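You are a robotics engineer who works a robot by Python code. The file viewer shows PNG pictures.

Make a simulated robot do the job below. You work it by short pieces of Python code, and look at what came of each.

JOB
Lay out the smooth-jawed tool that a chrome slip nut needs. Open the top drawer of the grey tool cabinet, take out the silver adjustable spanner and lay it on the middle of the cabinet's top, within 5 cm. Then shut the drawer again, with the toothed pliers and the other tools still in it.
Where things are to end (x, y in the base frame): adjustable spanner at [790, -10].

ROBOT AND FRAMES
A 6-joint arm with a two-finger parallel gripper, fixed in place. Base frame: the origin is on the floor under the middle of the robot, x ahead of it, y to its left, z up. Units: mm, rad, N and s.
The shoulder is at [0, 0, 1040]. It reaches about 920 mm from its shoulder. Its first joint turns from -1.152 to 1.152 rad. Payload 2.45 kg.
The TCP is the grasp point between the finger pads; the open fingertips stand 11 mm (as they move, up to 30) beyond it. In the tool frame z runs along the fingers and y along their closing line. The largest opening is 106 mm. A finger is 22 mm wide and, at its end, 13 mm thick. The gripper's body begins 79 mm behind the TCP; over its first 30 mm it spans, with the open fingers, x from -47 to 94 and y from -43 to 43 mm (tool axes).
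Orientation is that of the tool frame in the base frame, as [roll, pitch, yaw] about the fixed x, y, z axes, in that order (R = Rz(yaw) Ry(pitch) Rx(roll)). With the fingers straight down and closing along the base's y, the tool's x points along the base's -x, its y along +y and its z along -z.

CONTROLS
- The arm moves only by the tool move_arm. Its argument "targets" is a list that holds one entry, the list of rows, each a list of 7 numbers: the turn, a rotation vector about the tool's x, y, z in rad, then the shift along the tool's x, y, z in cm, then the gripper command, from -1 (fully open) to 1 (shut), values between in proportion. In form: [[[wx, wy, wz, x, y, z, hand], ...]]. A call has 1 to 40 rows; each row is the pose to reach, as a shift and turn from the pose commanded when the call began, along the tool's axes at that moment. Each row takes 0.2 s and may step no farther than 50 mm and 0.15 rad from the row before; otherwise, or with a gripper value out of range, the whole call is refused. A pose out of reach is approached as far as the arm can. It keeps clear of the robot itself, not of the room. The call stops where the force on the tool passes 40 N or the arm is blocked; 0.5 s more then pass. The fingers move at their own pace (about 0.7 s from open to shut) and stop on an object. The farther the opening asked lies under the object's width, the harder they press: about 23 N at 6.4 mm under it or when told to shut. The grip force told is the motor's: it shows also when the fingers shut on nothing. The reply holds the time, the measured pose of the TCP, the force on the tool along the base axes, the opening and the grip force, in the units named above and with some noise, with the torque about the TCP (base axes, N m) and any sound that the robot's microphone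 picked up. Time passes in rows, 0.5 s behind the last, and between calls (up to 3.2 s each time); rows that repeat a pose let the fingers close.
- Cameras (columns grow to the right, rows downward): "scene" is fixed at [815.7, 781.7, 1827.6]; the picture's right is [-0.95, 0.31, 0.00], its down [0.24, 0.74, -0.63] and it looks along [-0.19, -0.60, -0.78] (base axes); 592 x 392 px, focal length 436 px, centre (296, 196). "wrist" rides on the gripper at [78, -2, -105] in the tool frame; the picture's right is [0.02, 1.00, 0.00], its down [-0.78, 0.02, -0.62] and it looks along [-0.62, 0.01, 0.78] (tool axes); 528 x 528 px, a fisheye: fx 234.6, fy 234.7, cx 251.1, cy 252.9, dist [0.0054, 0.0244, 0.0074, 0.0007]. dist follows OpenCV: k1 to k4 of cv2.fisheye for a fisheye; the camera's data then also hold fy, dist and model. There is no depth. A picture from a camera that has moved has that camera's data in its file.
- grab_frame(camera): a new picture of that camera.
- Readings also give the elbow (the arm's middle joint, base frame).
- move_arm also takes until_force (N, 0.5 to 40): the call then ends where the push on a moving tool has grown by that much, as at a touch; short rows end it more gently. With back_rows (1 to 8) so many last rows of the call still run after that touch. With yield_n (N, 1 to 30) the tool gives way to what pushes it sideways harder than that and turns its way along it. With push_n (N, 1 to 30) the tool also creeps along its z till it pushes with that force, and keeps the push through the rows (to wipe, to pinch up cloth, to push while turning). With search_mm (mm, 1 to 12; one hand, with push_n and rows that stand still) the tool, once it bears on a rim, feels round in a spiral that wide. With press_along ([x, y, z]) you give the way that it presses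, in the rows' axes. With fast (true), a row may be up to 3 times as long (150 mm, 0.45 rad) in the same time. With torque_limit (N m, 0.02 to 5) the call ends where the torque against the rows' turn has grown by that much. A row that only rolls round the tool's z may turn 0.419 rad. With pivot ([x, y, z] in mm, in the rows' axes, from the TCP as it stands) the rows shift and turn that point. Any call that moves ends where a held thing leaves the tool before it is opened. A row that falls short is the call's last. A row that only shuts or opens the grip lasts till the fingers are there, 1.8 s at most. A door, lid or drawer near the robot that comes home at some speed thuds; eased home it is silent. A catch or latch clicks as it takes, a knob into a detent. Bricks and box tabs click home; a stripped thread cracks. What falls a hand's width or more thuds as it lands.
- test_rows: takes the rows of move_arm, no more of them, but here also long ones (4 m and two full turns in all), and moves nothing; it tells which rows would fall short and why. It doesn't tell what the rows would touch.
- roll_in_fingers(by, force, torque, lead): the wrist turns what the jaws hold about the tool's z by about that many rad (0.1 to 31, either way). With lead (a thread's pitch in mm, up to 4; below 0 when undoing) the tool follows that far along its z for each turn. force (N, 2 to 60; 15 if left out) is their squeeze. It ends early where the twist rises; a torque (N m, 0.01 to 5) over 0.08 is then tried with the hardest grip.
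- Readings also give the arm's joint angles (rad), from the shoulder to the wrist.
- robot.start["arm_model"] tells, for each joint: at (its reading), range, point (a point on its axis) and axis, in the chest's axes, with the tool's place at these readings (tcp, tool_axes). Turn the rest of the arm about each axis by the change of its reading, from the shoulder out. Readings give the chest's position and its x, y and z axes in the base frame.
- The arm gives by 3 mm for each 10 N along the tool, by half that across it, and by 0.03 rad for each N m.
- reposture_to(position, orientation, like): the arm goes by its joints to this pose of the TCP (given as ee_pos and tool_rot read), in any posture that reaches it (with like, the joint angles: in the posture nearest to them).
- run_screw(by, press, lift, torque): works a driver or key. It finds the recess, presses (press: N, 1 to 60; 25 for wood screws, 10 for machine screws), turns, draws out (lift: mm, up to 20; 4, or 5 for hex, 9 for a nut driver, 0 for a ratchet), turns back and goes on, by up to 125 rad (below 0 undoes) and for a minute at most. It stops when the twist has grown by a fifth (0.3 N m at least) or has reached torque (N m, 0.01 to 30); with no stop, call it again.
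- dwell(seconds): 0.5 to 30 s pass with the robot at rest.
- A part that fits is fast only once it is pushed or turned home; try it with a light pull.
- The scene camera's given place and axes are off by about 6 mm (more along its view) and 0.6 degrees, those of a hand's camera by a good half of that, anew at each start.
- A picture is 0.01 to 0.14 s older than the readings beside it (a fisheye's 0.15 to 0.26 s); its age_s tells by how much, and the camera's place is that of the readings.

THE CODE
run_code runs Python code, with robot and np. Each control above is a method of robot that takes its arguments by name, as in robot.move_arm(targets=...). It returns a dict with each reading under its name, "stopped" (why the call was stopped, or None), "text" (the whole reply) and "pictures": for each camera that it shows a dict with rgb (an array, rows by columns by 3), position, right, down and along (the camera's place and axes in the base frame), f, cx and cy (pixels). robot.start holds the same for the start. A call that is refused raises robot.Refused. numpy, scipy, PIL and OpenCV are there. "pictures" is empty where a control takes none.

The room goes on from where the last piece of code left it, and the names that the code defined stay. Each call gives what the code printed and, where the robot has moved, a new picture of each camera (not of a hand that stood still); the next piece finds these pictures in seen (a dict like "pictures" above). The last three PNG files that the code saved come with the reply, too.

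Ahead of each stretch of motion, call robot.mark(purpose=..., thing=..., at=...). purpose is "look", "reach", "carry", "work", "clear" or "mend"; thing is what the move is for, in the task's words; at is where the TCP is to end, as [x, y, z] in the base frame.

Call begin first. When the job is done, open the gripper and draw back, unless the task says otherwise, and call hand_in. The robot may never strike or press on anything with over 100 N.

Request:
begin()

```text
The code runs in /workdir/runs/start0.
clock: 0.0
ee_pos: [277.7, 349.0, 1144.0]
tool_rot: [3.139, 0.002, 3.141]
contact_force: [-0.2, 1.1, 0.5]
moment: [0.0, -0.03, -0.01]
width: 105.9
finger_force: 0.0
joint angles: [-0.899, 0.19, 0.0, 1.492, 0.0, 1.569, 0.899]
elbow: [38.4, 48.0, 1346.0]
chest position: [-0.2, -0.5, 1040.4]
chest axes: [[1.0, 0.0, 0.0], [0.0, 1.0, 0.0], [0.0, 0.0, 1.0]]
at 0 s; pictures: scene, wrist
```

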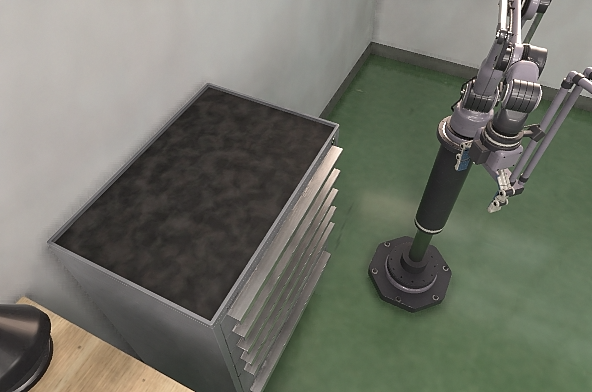

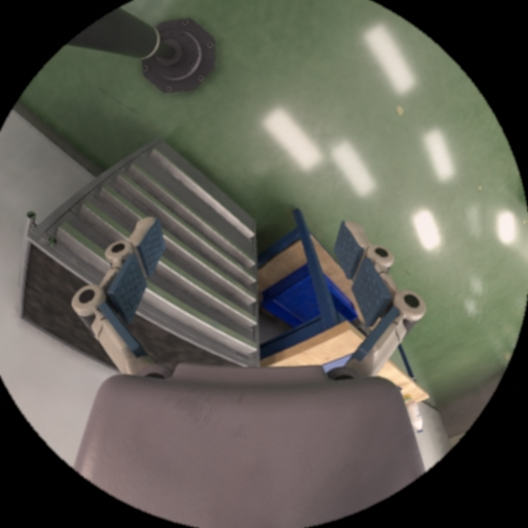

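```python
import numpy as np, cv2
from PIL import Image
s=robot.start
for k,v in s.items():
    if k not in('pictures','text'): print(k,v)
for c,p in s['pictures'].items():
    print(c,{k:v for k,v in p.items() if k!='rgb'})
im=Image.fromarray(s['pictures']['scene']['rgb']); im.resize((592*3,392*3),Image.LANCZOS).save('s.png')
im=Image.fromarray(s['pictures']['wrist']['rgb']); im.resize((528*3,528*3),Image.LANCZOS).save('w.png')
```

```text
stopped None
clock 0.0
ee_pos [277.7, 349.0, 1144.0]
tool_rot [3.139, 0.002, 3.141]
contact_force [-0.2, 1.1, 0.5]
moment [0.0, -0.03, -0.01]
width 105.9
finger_force 0.0
joint angles [-0.899, 0.19, 0.0, 1.492, 0.0, 1.569, 0.899]
elbow [38.4, 48.0, 1346.0]
chest position [-0.2, -0.5, 1040.4]
chest axes [[1.0, 0.0, 0.0], [0.0, 1.0, 0.0], [0.0, 0.0, 1.0]]
arm_model {'at': [-0.89972, 0.19007, 0.0, 1.49208, 0.00052, 1.5687, 0.89902], 'range': [[-1.11701, 1.11701], [-0.90757, 1.46608], [0.0, 0.0], [0.48869, 2.9147], [-2.86234, 2.86234], [-2.00713, 2.00713], [-3.00197, 3.00197]], 'point': [[0.0, 0.0, -115.0], [0.0, 0.0, 0.0], [11.0, 13.8, 91.9], [36.6, 46.1, 306.4], [215.2, 271.0, 329.0], [277.4, 349.3, 329.0], [277.4, 349.4, 265.0]], 'axis': [[0.0, 0.0, -1.0], [0.0, 0.0, 0.0], [0.0, 0.0, 0.0], [0.0, 0.0, 0.0], [0.6219, 0.7831, 0.0], [-0.7831, 0.6219, 0.0005], [0.0009, 0.002, -1.0]], 'slides': [False, False, False, False, False, False, False], 'tcp': [277.6, 349.7, 103.0], 'tool_axes': [[-1.0, -0.0005, -0.0009], [-0.0005, 1.0, 0.002], [0.0009, 0.002, -1.0]]}
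scene {'position': array([ 815.7,  781.7, 1827.6]), 'right': array([-0.9516,  0.3073,  0.    ]), 'down': array([ 0.2391,  0.7404, -0.6282]), 'along': array([-0.193 , -0.5978, -0.7781]), 'f': 436.5, 'cx': 296.0, 'cy': 196.0, 'age_s': 0.083}
wrist {'position': array([ 199.8,  348.5, 1247.9]), 'right': array([-0.0225,  0.9998,  0.003 ]), 'down': array([0.782 , 0.0157, 0.623 ]), 'along': array([ 0.6228,  0.0164, -0.7822]), 'f': 234.6, 'cx': 251.1, 'cy': 252.9, 'fy': 234.7, 'dist': array([0.0054, 0.0244, 0.0074, 0.0007]), 'model': 'fisheye', 'age_s': 0.192}
at 0 s; pictures: s.png, w.png
```

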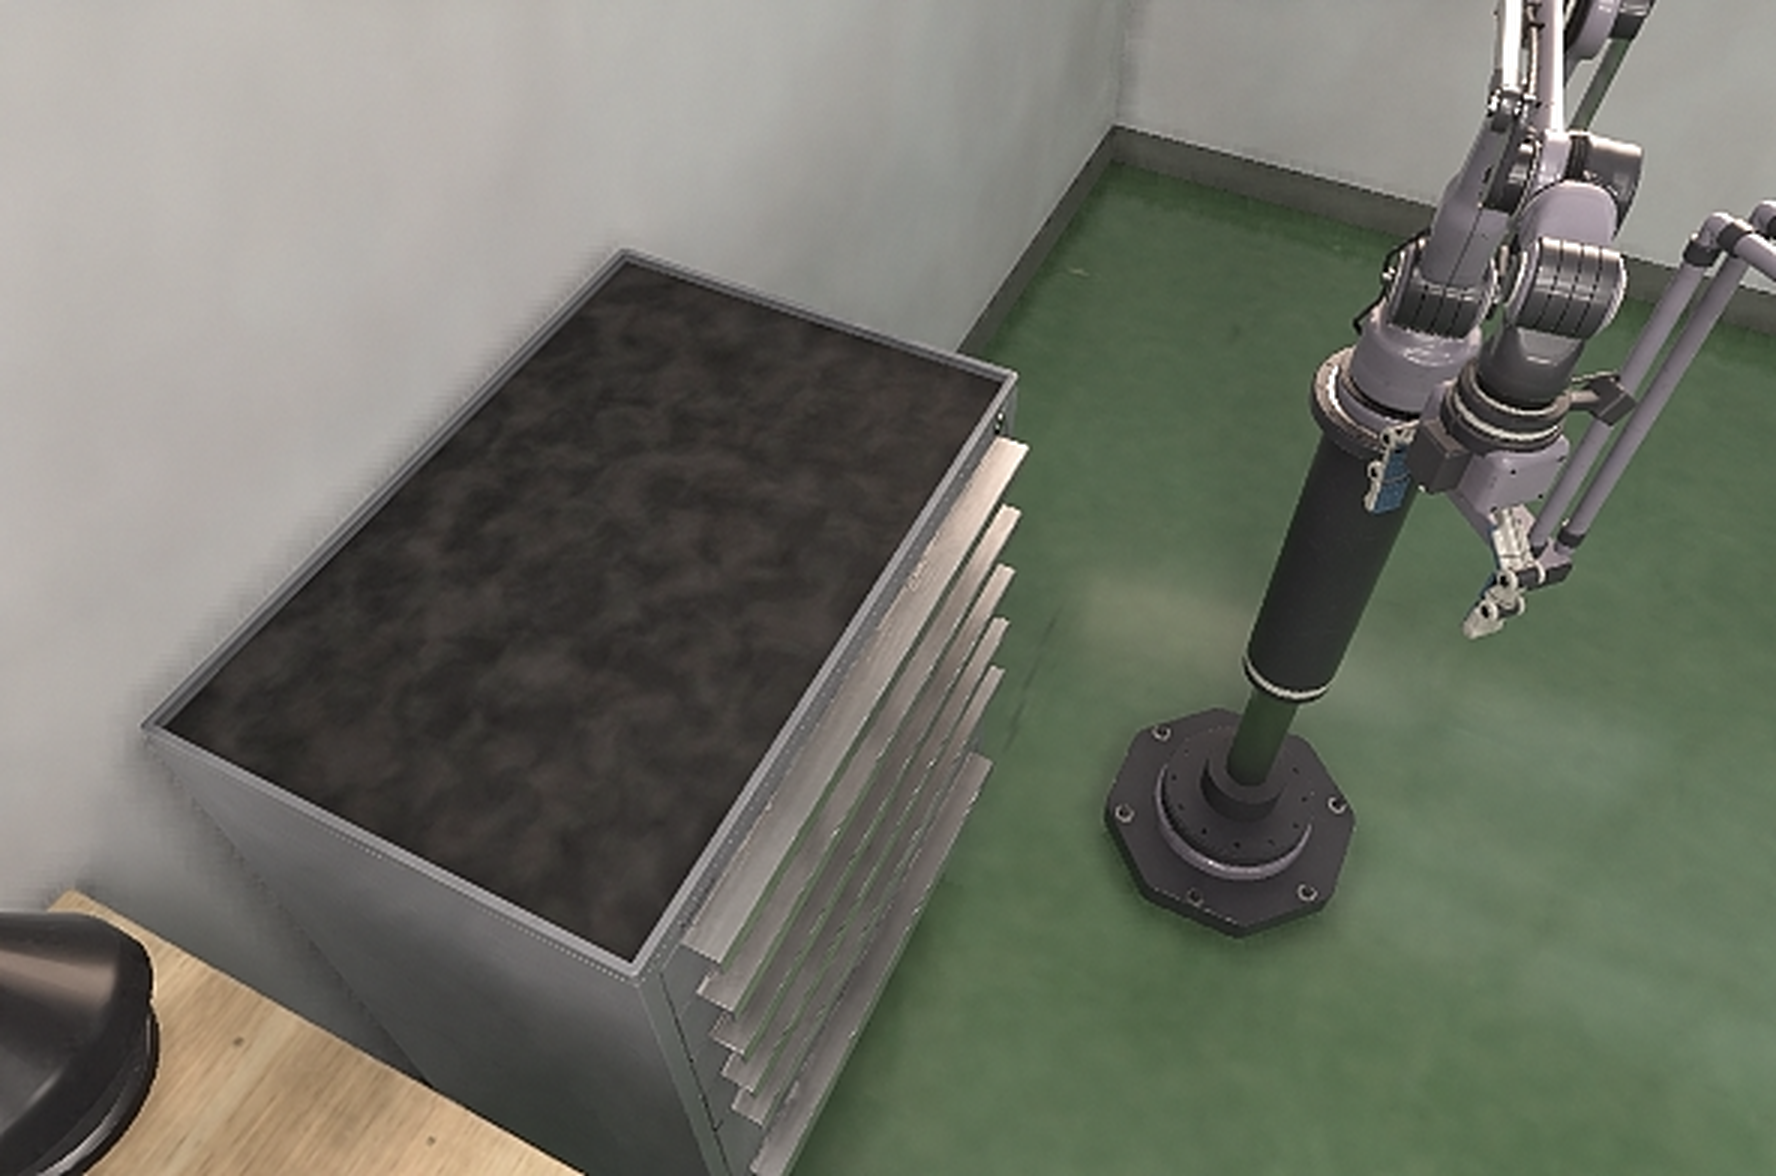

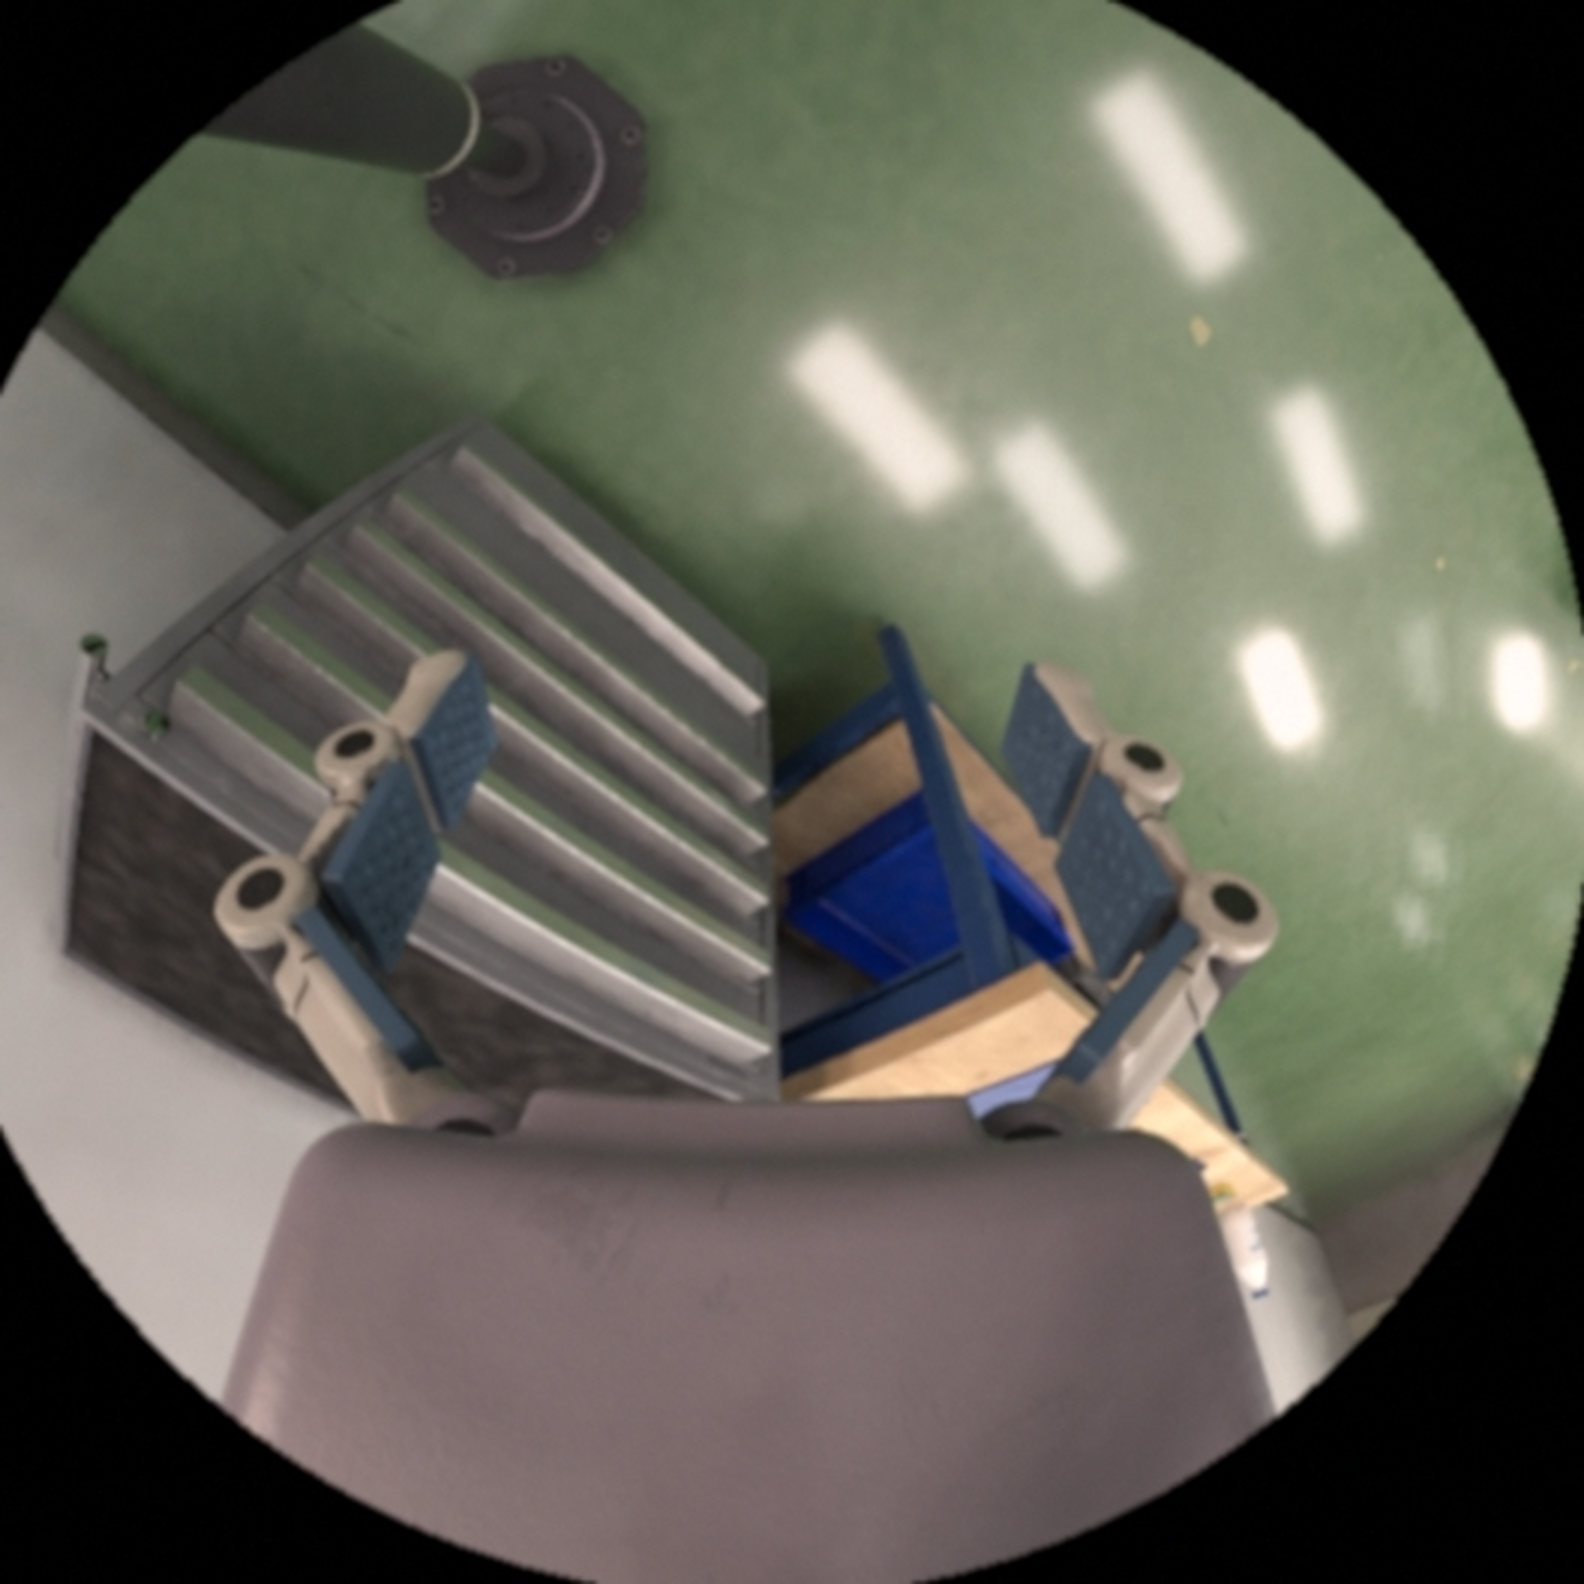

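```python
from scipy.spatial.transform import Rotation as Rot
def ray(p,u,v):
    if p.get('model')=='fisheye':
        K=np.array([[p['f'],0,p['cx']],[0,p['fy'],p['cy']],[0,0,1]])
        xd=(u-p['cx'])/p['f']; yd=(v-p['cy'])/p['fy']; td=np.hypot(xd,yd); k=p['dist']; t=td
        for i in range(30):
            f=t*(1+k[0]*t**2+k[1]*t**4+k[2]*t**6+k[3]*t**8)-td
            t-=f/(1+3*k[0]*t**2+5*k[1]*t**4+7*k[2]*t**6+9*k[3]*t**8)
        d=np.array([np.sin(t)*xd/max(td,1e-9),np.sin(t)*yd/max(td,1e-9),np.cos(t)])
    else:
        d=np.array([(u-p['cx'])/p['f'],(v-p['cy'])/p['f'],1.])
    d=d[0]*np.array(p['right'])+d[1]*np.array(p['down'])+d[2]*np.array(p['along'])
    return np.array(p['position'],float),d/np.linalg.norm(d)
def proj(p,X):
    d=np.array(X,float)-p['position']; x,y,z=d@p['right'],d@p['down'],d@p['along']
    if p.get('model')=='fisheye':
        r=np.hypot(x,y); t=np.arctan2(r,z); k=p['dist']; td=t*(1+k[0]*t**2+k[1]*t**4+k[2]*t**6+k[3]*t**8)
        return np.array([p['cx']+p['f']*td*x/r,p['cy']+p['fy']*td*y/r])
    return np.array([p['cx']+p['f']*x/z,p['cy']+p['f']*y/z])
def tri(*obs):
    A=np.zeros((3,3));b=np.zeros(3);rs=[ray(*o) for o in obs]
    for o,d in rs:
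        M=np.eye(3)-np.outer(d,d);A+=M;b+=M@o
    X=np.linalg.solve(A,b)
    return X.round(1),[round(float(np.linalg.norm(np.cross(X-o,d))),1) for o,d in rs]
def onz(p,u,v,z):
    o,d=ray(p,u,v); return (o+d*(z-o[2])/d[2]).round(1)
def crop(p,u0,v0,u1,v1,sc,name,pts=(),gamma=1.0):
    a=p['rgb'][v0:v1,u0:u1]
    a=(255*(a/255.)**gamma).astype(np.uint8)
    a=cv2.resize(a,None,fx=sc,fy=sc,interpolation=cv2.INTER_CUBIC).copy()
    st=10 if sc>=6 else 20
    for u in range((u0//st+1)*st,u1,st):
        x=int((u-u0+.5)*sc); cv2.line(a,(x,0),(x,8),(255,255,0),1); cv2.putText(a,str(u),(x-12,22),0,0.4,(255,255,0),1)
    for v in range((v0//st+1)*st,v1,st):
        y=int((v-v0+.5)*sc); cv2.line(a,(0,y),(8,y),(255,255,0),1); cv2.putText(a,str(v),(10,y+4),0,0.4,(255,255,0),1)
    for X in pts:
        u,v=proj(p,X); cv2.circle(a,(int((u-u0+.5)*sc),int((v-v0+.5)*sc)),3,(255,0,0),-1)
    Image.fromarray(a).save(name)
S0=s['pictures']['scene'];W0=s['pictures']['wrist']
f3=lambda a:(a+.5)/3-.5
print(tri((S0,f3(1016),f3(373)),(W0,f3(85),f3(710))))
print(tri((S0,f3(623),f3(250)),(W0,f3(62),f3(952))))
print('handle end',tri((S0,f3(1028),f3(447)),(W0,f3(183),f3(682))))
for z in (880,900,920,950):
    c=[onz(S0,f3(u),f3(v),z) for u,v in [(623,250),(1016,373),(635,976),(143,727)]]
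    print(z,c,np.mean(c,0))
crop(S0,290,105,370,205,10,'a.png');crop(S0,195,280,295,392,10,'b.png');crop(W0,10,190,130,300,9,'c.png')
```

```text
(array([ 397.8, -106.5,  957. ]), [1.9, 1.9])
(array([ 727.7, -427.5,  956.1]), [1.8, 1.8])
handle end (array([405.5, -45. , 914.3]), [2.7, 2.7])
880 [array([ 720.9, -529.9,  880. ]), array([ 359.5, -187.9,  880. ]), array([876.9, 350.5, 880. ]), array([1235.8,    1.9,  880. ])] [798.275 -91.35  880.   ]
900 [array([ 722.9, -502.2,  900. ]), array([ 369.1, -167.4,  900. ]), array([875.6, 359.6, 900. ]), array([1226.9,   18.3,  900. ])] [798.625 -72.925 900.   ]
920 [array([ 724.9, -474.5,  920. ]), array([ 378.7, -147. ,  920. ]), array([874.3, 368.7, 920. ]), array([1218.1,   34.8,  920. ])] [799.  -54.5 920. ]
950 [array([ 727.9, -433. ,  950. ]), array([ 393.2, -116.3,  950. ]), array([872.4, 382.3, 950. ]), array([1204.8,   59.5,  950. ])] [799.575 -26.875 950.   ]
at 0 s; pictures: a.png, b.png, c.png
```

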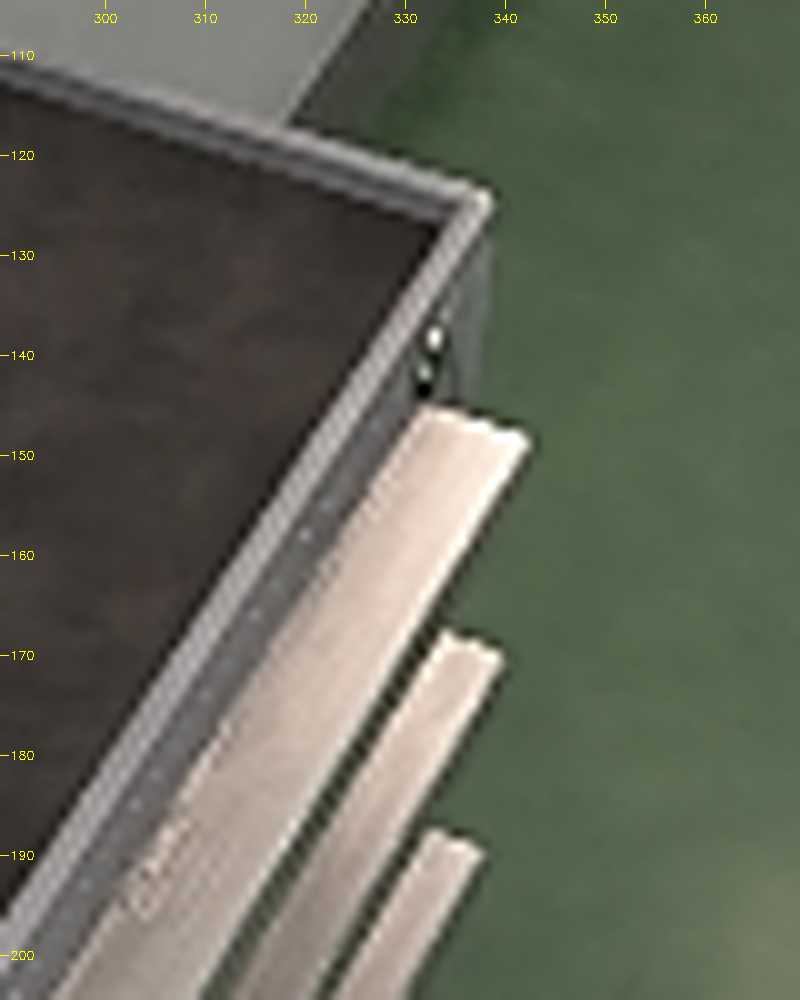

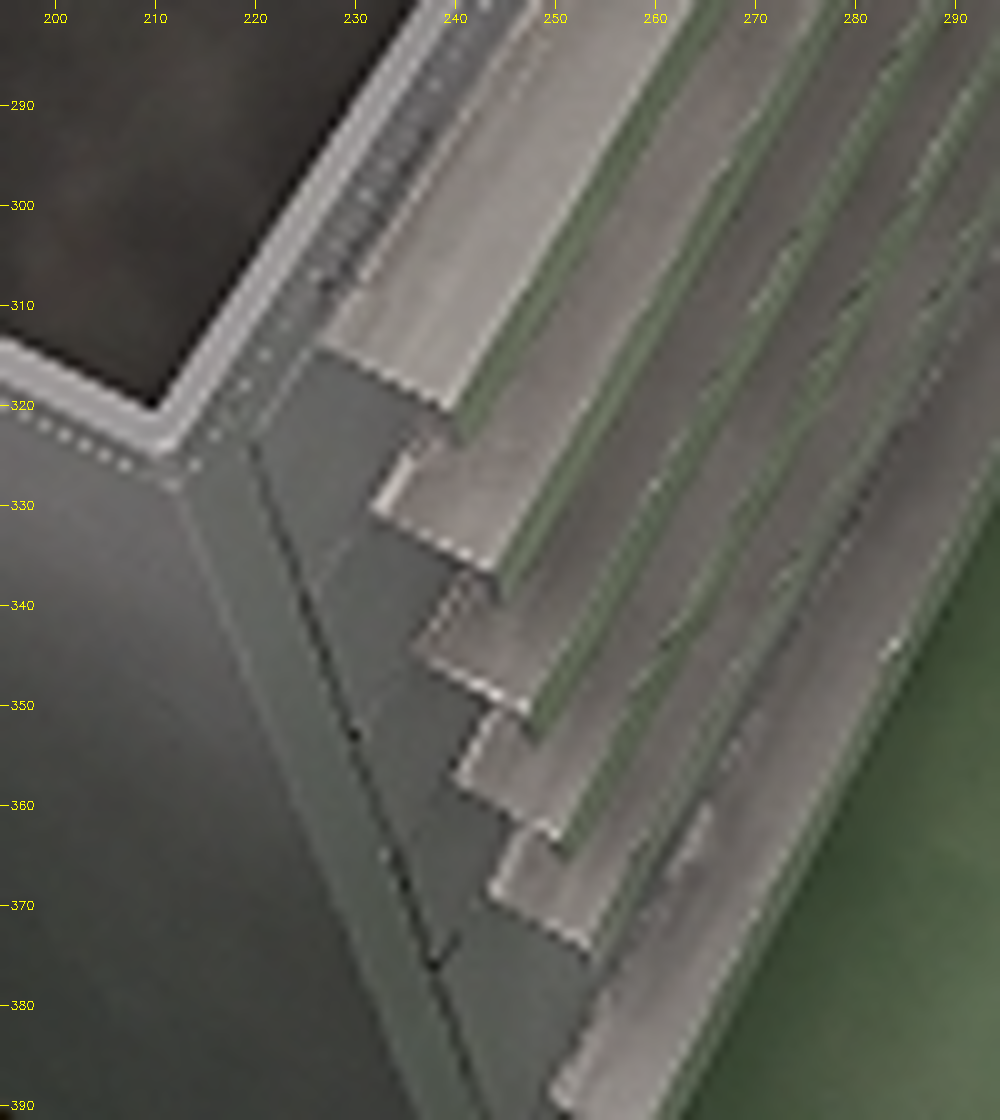

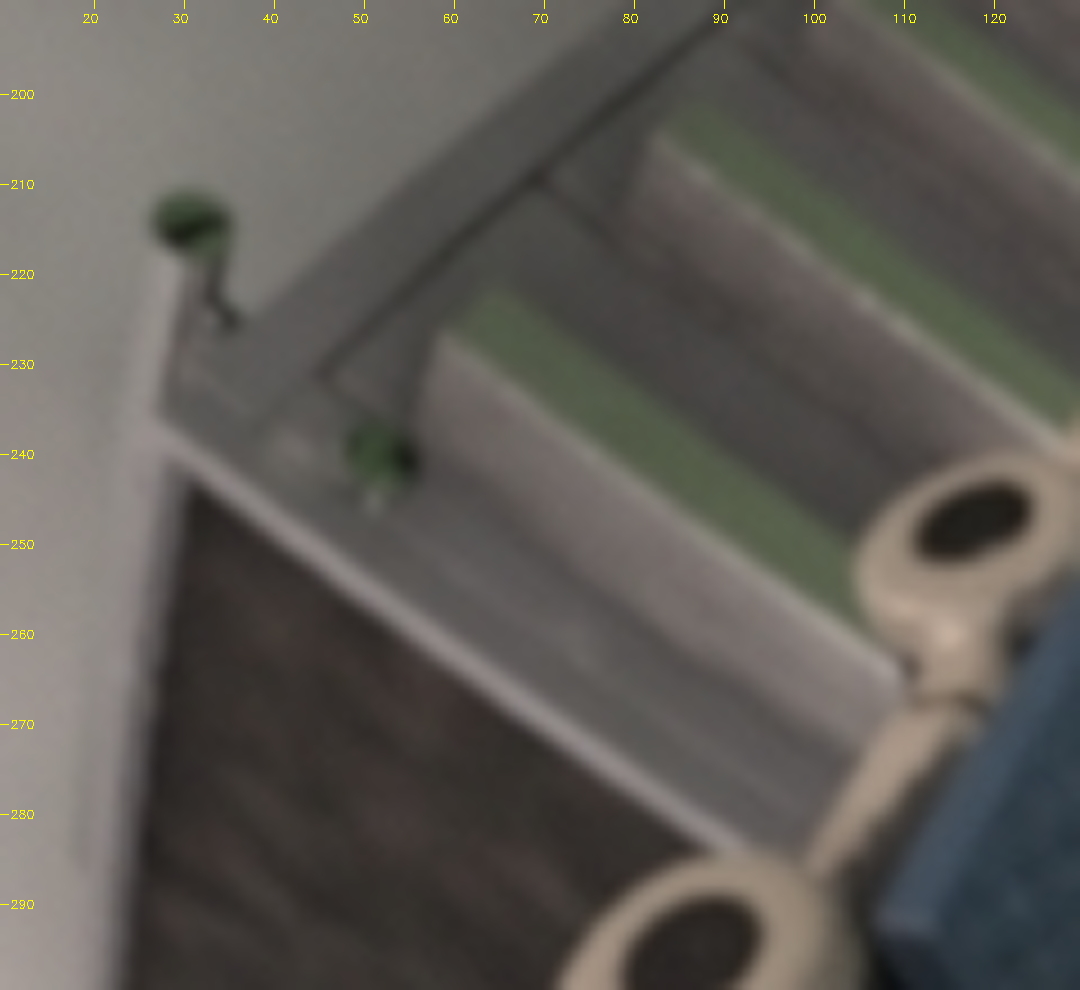

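```python
crop(W0,200,290,290,380,11,'a.png')
print('far outer top',tri((S0,342.5,148.3),(W0,59,226.5)))
print('near outer top',tri((S0,240,320.7),(W0,256.5,349.5)))
print('2nd far outer top',tri((S0,340,170),(W0,82,203.7)))
print('2nd near outer top',tri((S0,244.3,337),(W0,256.3,322.5)))
for z in (905,915,925):
    print(z,[onz(S0,*q,z) for q in [(332,145),(342.5,148.3),(226.5,313.8),(240,320.7)]])
```

```text
far outer top (array([403.8, -47.9, 914.2]), [1.6, 1.6])
near outer top (array([813.3, 379. , 922.5]), [0.2, 0.2])
2nd far outer top (array([402.4, -50.3, 816.3]), [1.6, 1.6])
2nd near outer top (array([812.4, 379.4, 827.1]), [0.5, 0.5])
905 [array([423.7, -81. , 905. ]), array([398.9, -58.4, 905. ]), array([838.1, 346.6, 905. ]), array([813.2, 371.5, 905. ])]
915 [array([427.9, -71.7, 915. ]), array([403.4, -49.2, 915. ]), array([837.9, 351.3, 915. ]), array([813.2, 376. , 915. ])]
925 [array([432.2, -62.3, 925. ]), array([407.9, -40.1, 925. ]), array([837.6, 356. , 925. ]), array([813.2, 380.4, 925. ])]
at 0 s; pictures: a.png
```

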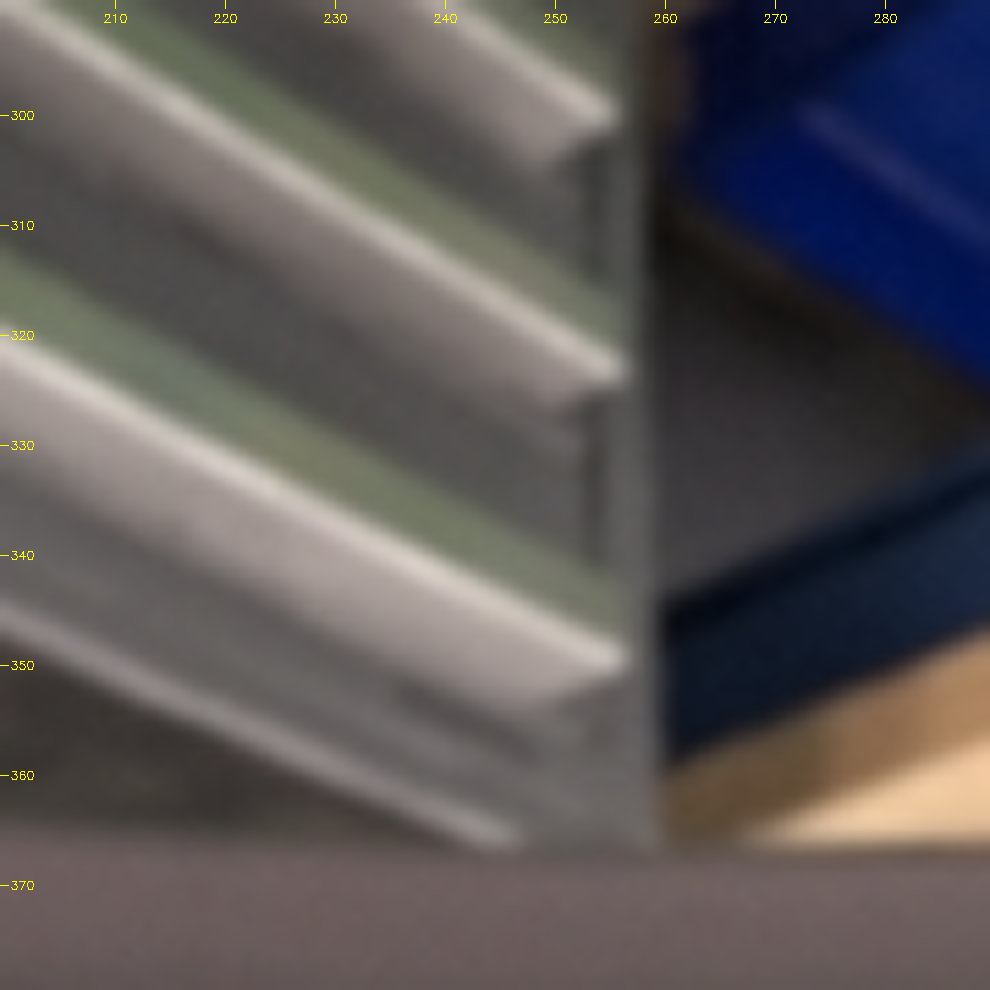

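```python
def pose_of(r): return np.array(r['ee_pos'],float),Rot.from_euler('xyz',r['tool_rot'])
cmd={'p':None,'R':None,'g':-1.0}
cmd['p'],cmd['R']=pose_of(s)
gv=lambda w: float(np.clip(1-2*w/106,-1,1))
def rows_of(poses):
    p0,R0=cmd['p'],cmd['R']
    return [[*map(float,(R0.inv()*R).as_rotvec()),*map(float,R0.inv().apply(np.array(p,float)-p0)/10),float(g)] for p,R,g in poses]
def show(r):
    print({k:r.get(k) for k in ('stopped','clock','ee_pos','tool_rot','contact_force','moment','width','finger_force','joint angles','elbow')})
    for l in r['text'].split('\n'):
        if not any(l.startswith(k) for k in ('clock','ee_pos','tool_rot','contact_force','moment','width','finger_force','joint angles','elbow','chest')): print('  >',l)
def go(poses,**kw):
    r=robot.move_arm(targets=[rows_of(poses)],**kw)
    if r['stopped'] or kw.get('yield_n') or kw.get('push_n'):
        cmd['p'],cmd['R']=pose_of(r)
    else:
        cmd['p'],cmd['R']=np.array(poses[-1][0],float),poses[-1][1]
    cmd['g']=poses[-1][2]
    show(r); return r
def test(poses):
    r=robot.test_rows(targets=[rows_of(poses)]); print(r['text']); return r
def ease(n,a=0.25):
    t=(np.arange(n)+.5)/n; v=np.minimum(1,np.minimum(t,1-t)/a); return np.cumsum(v)/v.sum()
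def line(p0,R0,g0,p1,R1,g1,n,a=0.25):
    w=(R0.inv()*R1).as_rotvec()
    return [(np.array(p0)+(np.array(p1)-np.array(p0))*t,R0*Rot.from_rotvec(w*t),g0+(g1-g0)*t) for t in ease(n,a)]
def steps(poses):
    q=[(cmd['p'],cmd['R'],0)]+list(poses)
    print('max step',max(np.linalg.norm(np.array(a[0])-b[0]) for a,b in zip(q,q[1:])).round(1),max((a[1].inv()*b[1]).magnitude() for a,b in zip(q,q[1:])),len(poses))
def Rzy(z,y):
    z=np.array(z,float);z/=np.linalg.norm(z);y=np.array(y,float);y-=z*(y@z);y/=np.linalg.norm(y)
    return Rot.from_matrix(np.c_[np.cross(y,z),y,z])
e=np.array([813.3-403.8,379+47.9,0]);e/=np.linalg.norm(e);n=np.array([-e[1],e[0],0]);Z=np.array([0,0,1.])
H=np.array([608.5,165.5,0]);print(e,n)
Rh=Rzy(-n,-Z)
for off in (0,40,70):
    G=H+off*e+908*Z
    print(off);test([(G+90*n,Rh,0),(G+5*n,Rh,0)]+[(G+d*n,Rh,0) for d in (150,250,280,300,320,350)])
```

```text
[0.69224675 0.72166089 0.        ] [-0.72166089  0.69224675  0.        ]
0
would fall short: row 5, 6, 7, 8 (row 5: joint 1 at its end (1 is at the shoulder); short by 12.0 mm and 0.0 rad; no clear posture reaches the last pose from here)
40
would fall short: row 6, 7, 8 (row 6: joint 1 at its end (1 is at the shoulder); short by 21.0 mm and 0.0 rad; no clear posture reaches the last pose from here)
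70
would fall short: row 6, 7, 8 (row 6: joint 1, 2 at its end (1 is at the shoulder); short by 11.0 mm and 0.0 rad; no clear posture reaches the last pose from here)
at 0 s; pictures: scene, wrist
```

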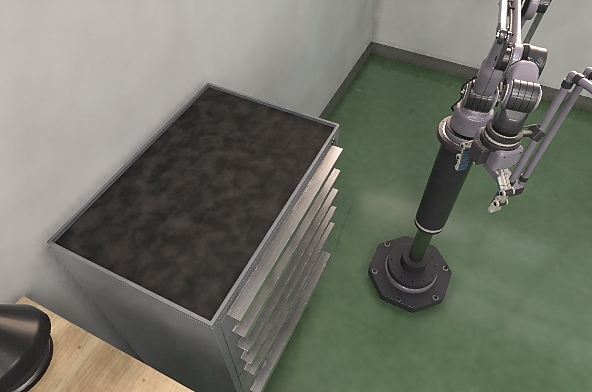

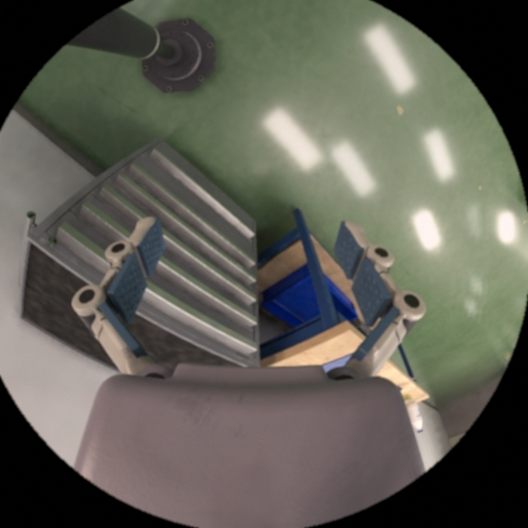

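```python
G=H+50*e+908*Z
P=line(cmd['p'],cmd['R'],-1,G+75*n,Rh,gv(56),18)
steps(P);test(P)
robot.mark(purpose="reach",thing="top drawer's handle",at=list(map(float,G+5*n)))
r=go(P)
```

```text
max step 29.7 0.12740112213863516 18
every row is in reach
{'stopped': None, 'clock': 4.1, 'ee_pos': [588.4, 253.1, 907.5], 'tool_rot': [-1.575, -0.003, -2.334], 'contact_force': [-0.2, -0.6, -0.7], 'moment': [0.01, 0.03, -0.01], 'width': 57.0, 'finger_force': 0.0, 'joint angles': [-0.766, 1.297, 0.0, 2.421, -1.567, 1.529, -0.002], 'elbow': [216.5, 208.3, 1125.4]}
  > joints allow a turn about the tool's z of: [2.967, -2.967]
at 4 s; pictures: scene, wrist
```

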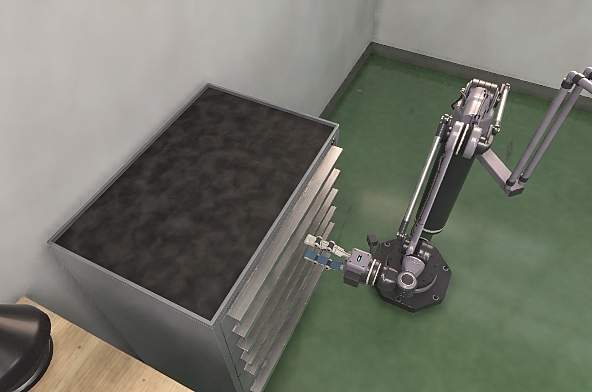

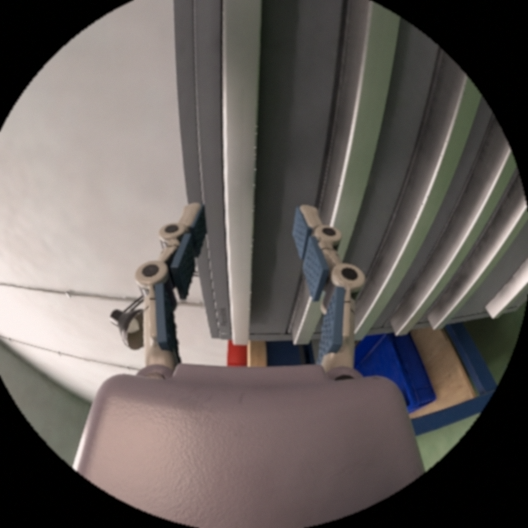

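```python
W1=seen['wrist'];S1=seen['scene']
print({k:v for k,v in W1.items() if k!='rgb'})
crop(W1,160,0,420,200,5,'a.png');crop(W1,195,270,335,370,9,'b.png')
def onplane(p,u,v,P0,nn):
    o,d=ray(p,u,v); return (o+d*((P0-o)@nn)/(d@nn)).round(1)
g=W1['rgb'].astype(int)
for v in (20,90,160,240,300): print(v,[(u,int(g[v-2:v+3,u].mean())) for u in list(range(218,234))+list(range(246,268))])
```

```text
{'position': array([458.7, 269.4, 909.5]), 'right': array([-0.0187, -0.014 , -0.9997]), 'down': array([ 0.0901,  0.9958, -0.0156]), 'along': array([ 0.9958, -0.0903, -0.0173]), 'f': 234.6, 'cx': 251.1, 'cy': 252.9, 'fy': 234.7, 'dist': array([0.0054, 0.0244, 0.0074, 0.0007]), 'model': 'fisheye', 'age_s': 0.205}
20 [(218, 75), (219, 68), (220, 53), (221, 44), (222, 74), (223, 106), (224, 114), (225, 110), (226, 102), (227, 97), (228, 95), (229, 93), (230, 94), (231, 93), (232, 92), (233, 93), (246, 89), (247, 89), (248, 89), (249, 89), (250, 88), (251, 88), (252, 88), (253, 88), (254, 88), (255, 87), (256, 87), (257, 86), (258, 84), (259, 78), (260, 65), (261, 44), (262, 26), (263, 22), (264, 23), (265, 24), (266, 25), (267, 27)]
90 [(218, 77), (219, 71), (220, 54), (221, 56), (222, 102), (223, 153), (224, 179), (225, 177), (226, 155), (227, 133), (228, 125), (229, 122), (230, 121), (231, 119), (232, 117), (233, 116), (246, 100), (247, 99), (248, 98), (249, 97), (250, 96), (251, 95), (252, 94), (253, 93), (254, 93), (255, 88), (256, 81), (257, 69), (258, 49), (259, 30), (260, 22), (261, 22), (262, 24), (263, 25), (264, 26), (265, 28), (266, 29), (267, 30)]
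160 [(218, 83), (219, 80), (220, 75), (221, 62), (222, 76), (223, 131), (224, 187), (225, 214), (226, 207), (227, 182), (228, 160), (229, 149), (230, 147), (231, 144), (232, 141), (233, 137), (246, 115), (247, 112), (248, 111), (249, 109), (250, 106), (251, 106), (252, 104), (253, 99), (254, 89), (255, 69), (256, 43), (257, 28), (258, 27), (259, 28), (260, 28), (261, 29), (262, 30), (263, 31), (264, 32), (265, 33), (266, 34), (267, 36)]
240 [(218, 89), (219, 89), (220, 88), (221, 88), (222, 88), (223, 82), (224, 72), (225, 92), (226, 153), (227, 202), (228, 208), (229, 184), (230, 163), (231, 155), (232, 153), (233, 150), (246, 130), (247, 129), (248, 127), (249, 125), (250, 118), (251, 104), (252, 81), (253, 57), (254, 38), (255, 33), (256, 33), (257, 35), (258, 35), (259, 36), (260, 37), (261, 38), (262, 39), (263, 40), (264, 40), (265, 40), (266, 41), (267, 41)]
300 [(218, 99), (219, 99), (220, 98), (221, 98), (222, 97), (223, 97), (224, 96), (225, 95), (226, 94), (227, 87), (228, 90), (229, 125), (230, 174), (231, 199), (232, 196), (233, 182), (246, 141), (247, 139), (248, 133), (249, 113), (250, 81), (251, 51), (252, 38), (253, 39), (254, 39), (255, 40), (256, 41), (257, 41), (258, 43), (259, 43), (260, 45), (261, 45), (262, 46), (263, 48), (264, 49), (265, 50), (266, 51), (267, 52)]
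at 4 s; pictures: a.png, b.png
```

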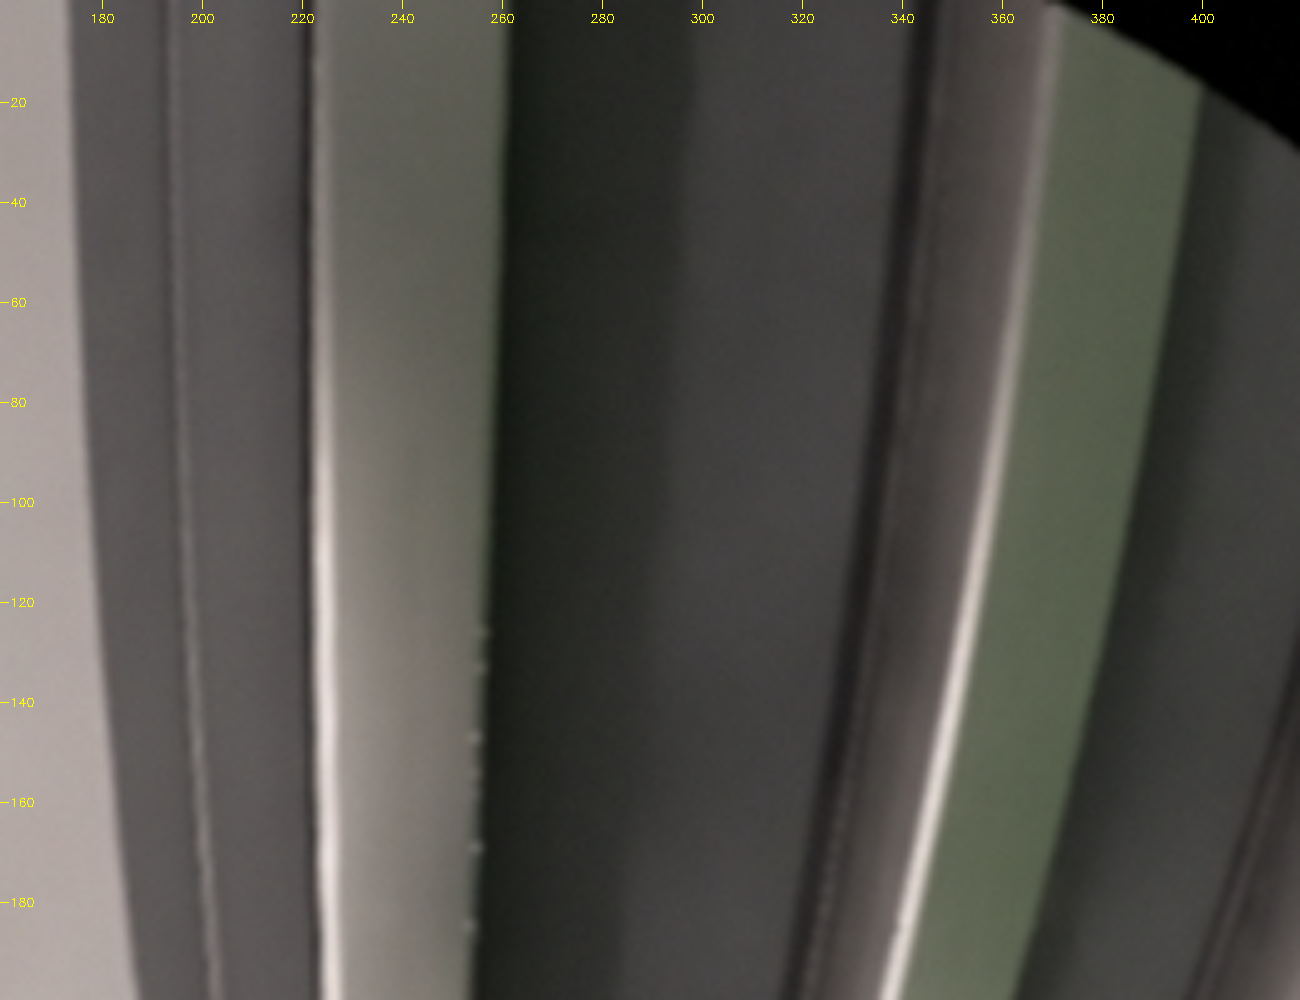

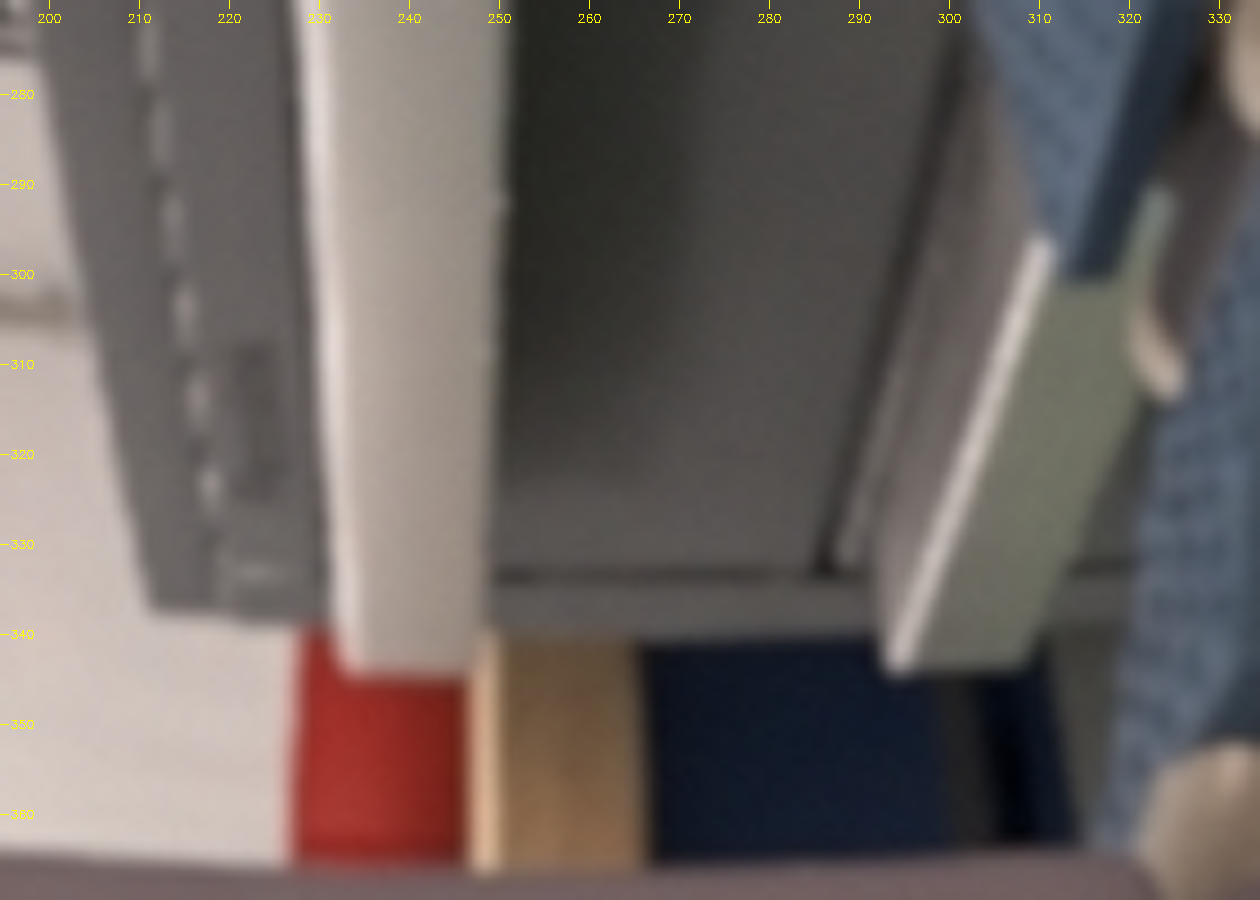

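```python
loc=lambda X:np.round([(X-H)@e,(X-H)@n,X[2]],1)
for v,a,b in [(20,222,260.6),(90,222.2,257.6),(160,223,255),(240,225.8,252),(300,229.3,249.7),(344,231.8,247.5)]:
    print(loc(onplane(W1,a,v,H,n)),loc(onplane(W1,b,v,H,n)))
for q in [(367,20),(398,20),(357.5,100),(386,100),(293.5,344),(309,344)]: print('2nd',loc(onplane(W1,*q,H,n)))
for obs in [((S0,240,320.7),(W1,231.8,344.3)),((W0,256.5,349.5),(W1,231.8,344.3)),((S0,244.3,337),(W1,293.5,344.3)),((W0,256.3,322.5),(W1,293.5,344.3)),((S0,211,325),(W1,211.3,337.7))]:
    X,err=tri(*obs);print(loc(X),err)
# edge line from start wrist view, with known height
for q in [(59,226.5),(100,257.5),(201,321),(230,336.5),(256.5,349.5)]: print('W0',loc(onz(W0,*q,925)))
for q in [(342.5,148.3),(240,320.7)]: print('S0',loc(onz(S0,*q,925)))
print('rim',loc(onplane(W1,175,60,H-36*n,n)))
crop(S1,280,205,400,305,9,'a.png',pts=[cmd['p'],cmd['p']+28.5*Z-25*n,cmd['p']-28.5*Z-25*n])
```

```text
[-82.    0.  929.3] [-82.    0.  903.8]
[-31.2   0.  929.2] [-31.3   0.  904.3]
[ 23.    0.  929.5] [ 22.8  -0.  904.6]
[100.    0.  929.8] [9.96e+01 1.00e-01 9.05e+02]
[187.5  -0.  929.8] [186.8   0.  905.5]
[295.    0.  931.1] [294.    0.  906.9]
2nd [-93.3   0.  829.8]
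2nd [-99.8   0.  805.5]
2nd [-32.4  -0.  829.5]
2nd [-37.3  -0.  805.3]
2nd [295.8  -0.  835.1]
2nd [298.1  -0.  809.5]
[297.5   1.  930.4] [1.8, 1.8]
[286.    7.1 929.8] [1.6, 1.6]
[296.8   1.3 834.6] [1.2, 1.2]
[285.6   8.4 836.8] [2.1, 2.1]
[343.7 -35.9 970.8] [2.7, 2.7]
W0 [-289.6   15.6  925. ]
W0 [-180.2   11.7  925. ]
W0 [ 95.3   6.5 925. ]
W0 [191.    4.4 925. ]
W0 [292.4   3.  925. ]
S0 [-287.2    2.4  925. ]
S0 [296.8   1.  925. ]
rim [-61.1 -36.  973. ]
at 4 s; pictures: a.png
```

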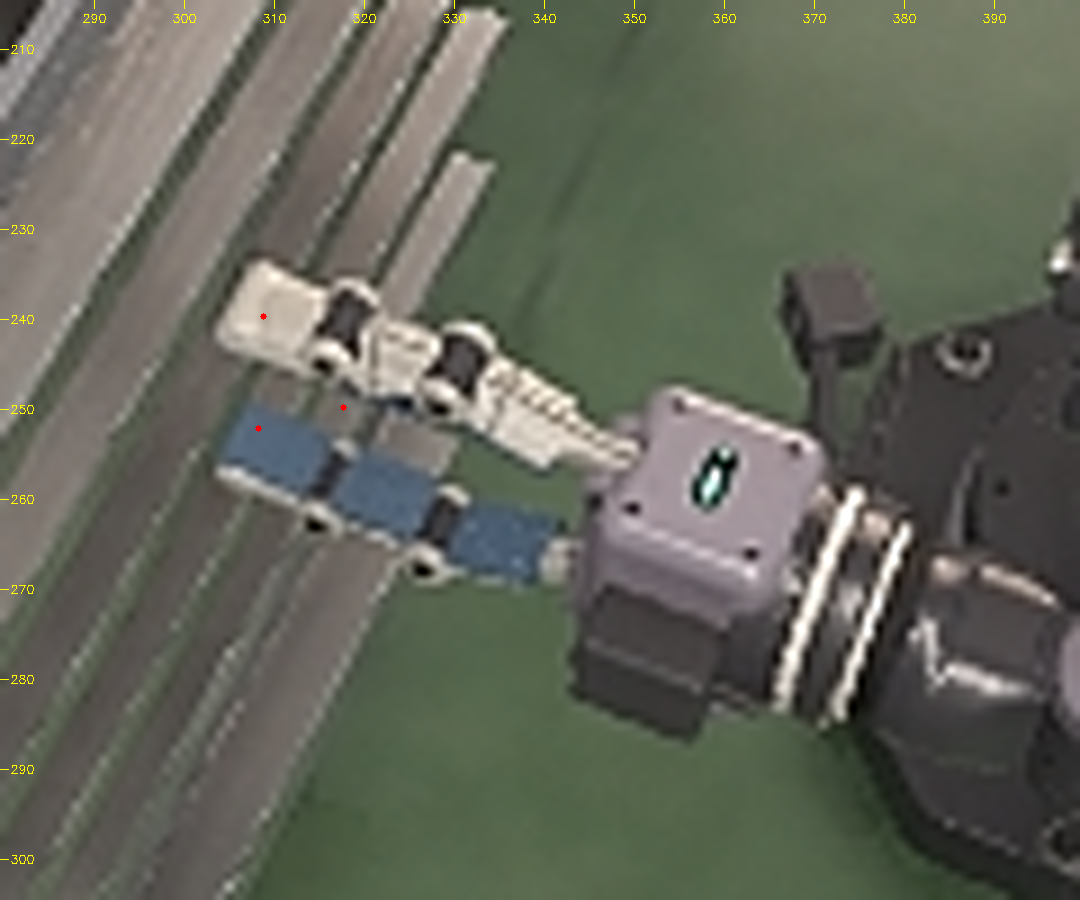

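```python
G=H+50*e+916.5*Z
P=line(cmd['p'],Rh,gv(56),G+13*n,Rh,gv(48),6,0.35)
steps(P)
robot.mark(purpose="reach",thing="top drawer's handle",at=list(map(float,G+13*n)))
r=go(P)
W2=robot.grab_frame(camera='wrist')['pictures']['wrist'];S2=robot.grab_frame(camera='scene')['pictures']['scene']
crop(W2,150,150,370,380,5,'a.png');crop(S2,255,195,375,295,9,'b.png')
g=W2['rgb'].astype(float).mean(2)
for v in (20,90,160):
    d=np.gradient(g[v-2:v+3].mean(0)); print(v,[(u,int(d[u])) for u in range(150,450) if abs(d[u])>8 and abs(d[u])>=abs(d[u-1]) and abs(d[u])>abs(d[u+1])])
```

```text
max step 16.0 2.498001805406602e-16 6
{'stopped': None, 'clock': 5.7, 'ee_pos': [634.1, 211.9, 915.8], 'tool_rot': [-1.575, -0.003, -2.336], 'contact_force': [-1.0, -0.1, 0.6], 'moment': [0.0, -0.01, -0.02], 'width': 48.9, 'finger_force': 0.0, 'joint angles': [-0.663, 1.292, 0.0, 2.386, -1.567, 1.428, -0.002], 'elbow': [239.1, 187.1, 1126.8]}
  > joints allow a turn about the tool's z of: [2.967, -2.967]
20 [(157, -26), (184, 15), (222, -14), (225, 33), (285, -18), (388, -11), (393, 11), (405, -8), (407, -8)]
90 [(161, -31), (187, 16), (189, -8), (222, -18), (225, 51), (231, -22), (281, -17), (377, -10), (382, 8), (420, 17), (425, -19)]
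160 [(168, -28), (191, 23), (194, -17), (223, -15), (226, 60), (232, -32), (276, -19), (363, -10), (368, 9), (402, 39), (406, -35), (438, -10)]
at 6 s; pictures: scene, wrist, a.png, b.png
```

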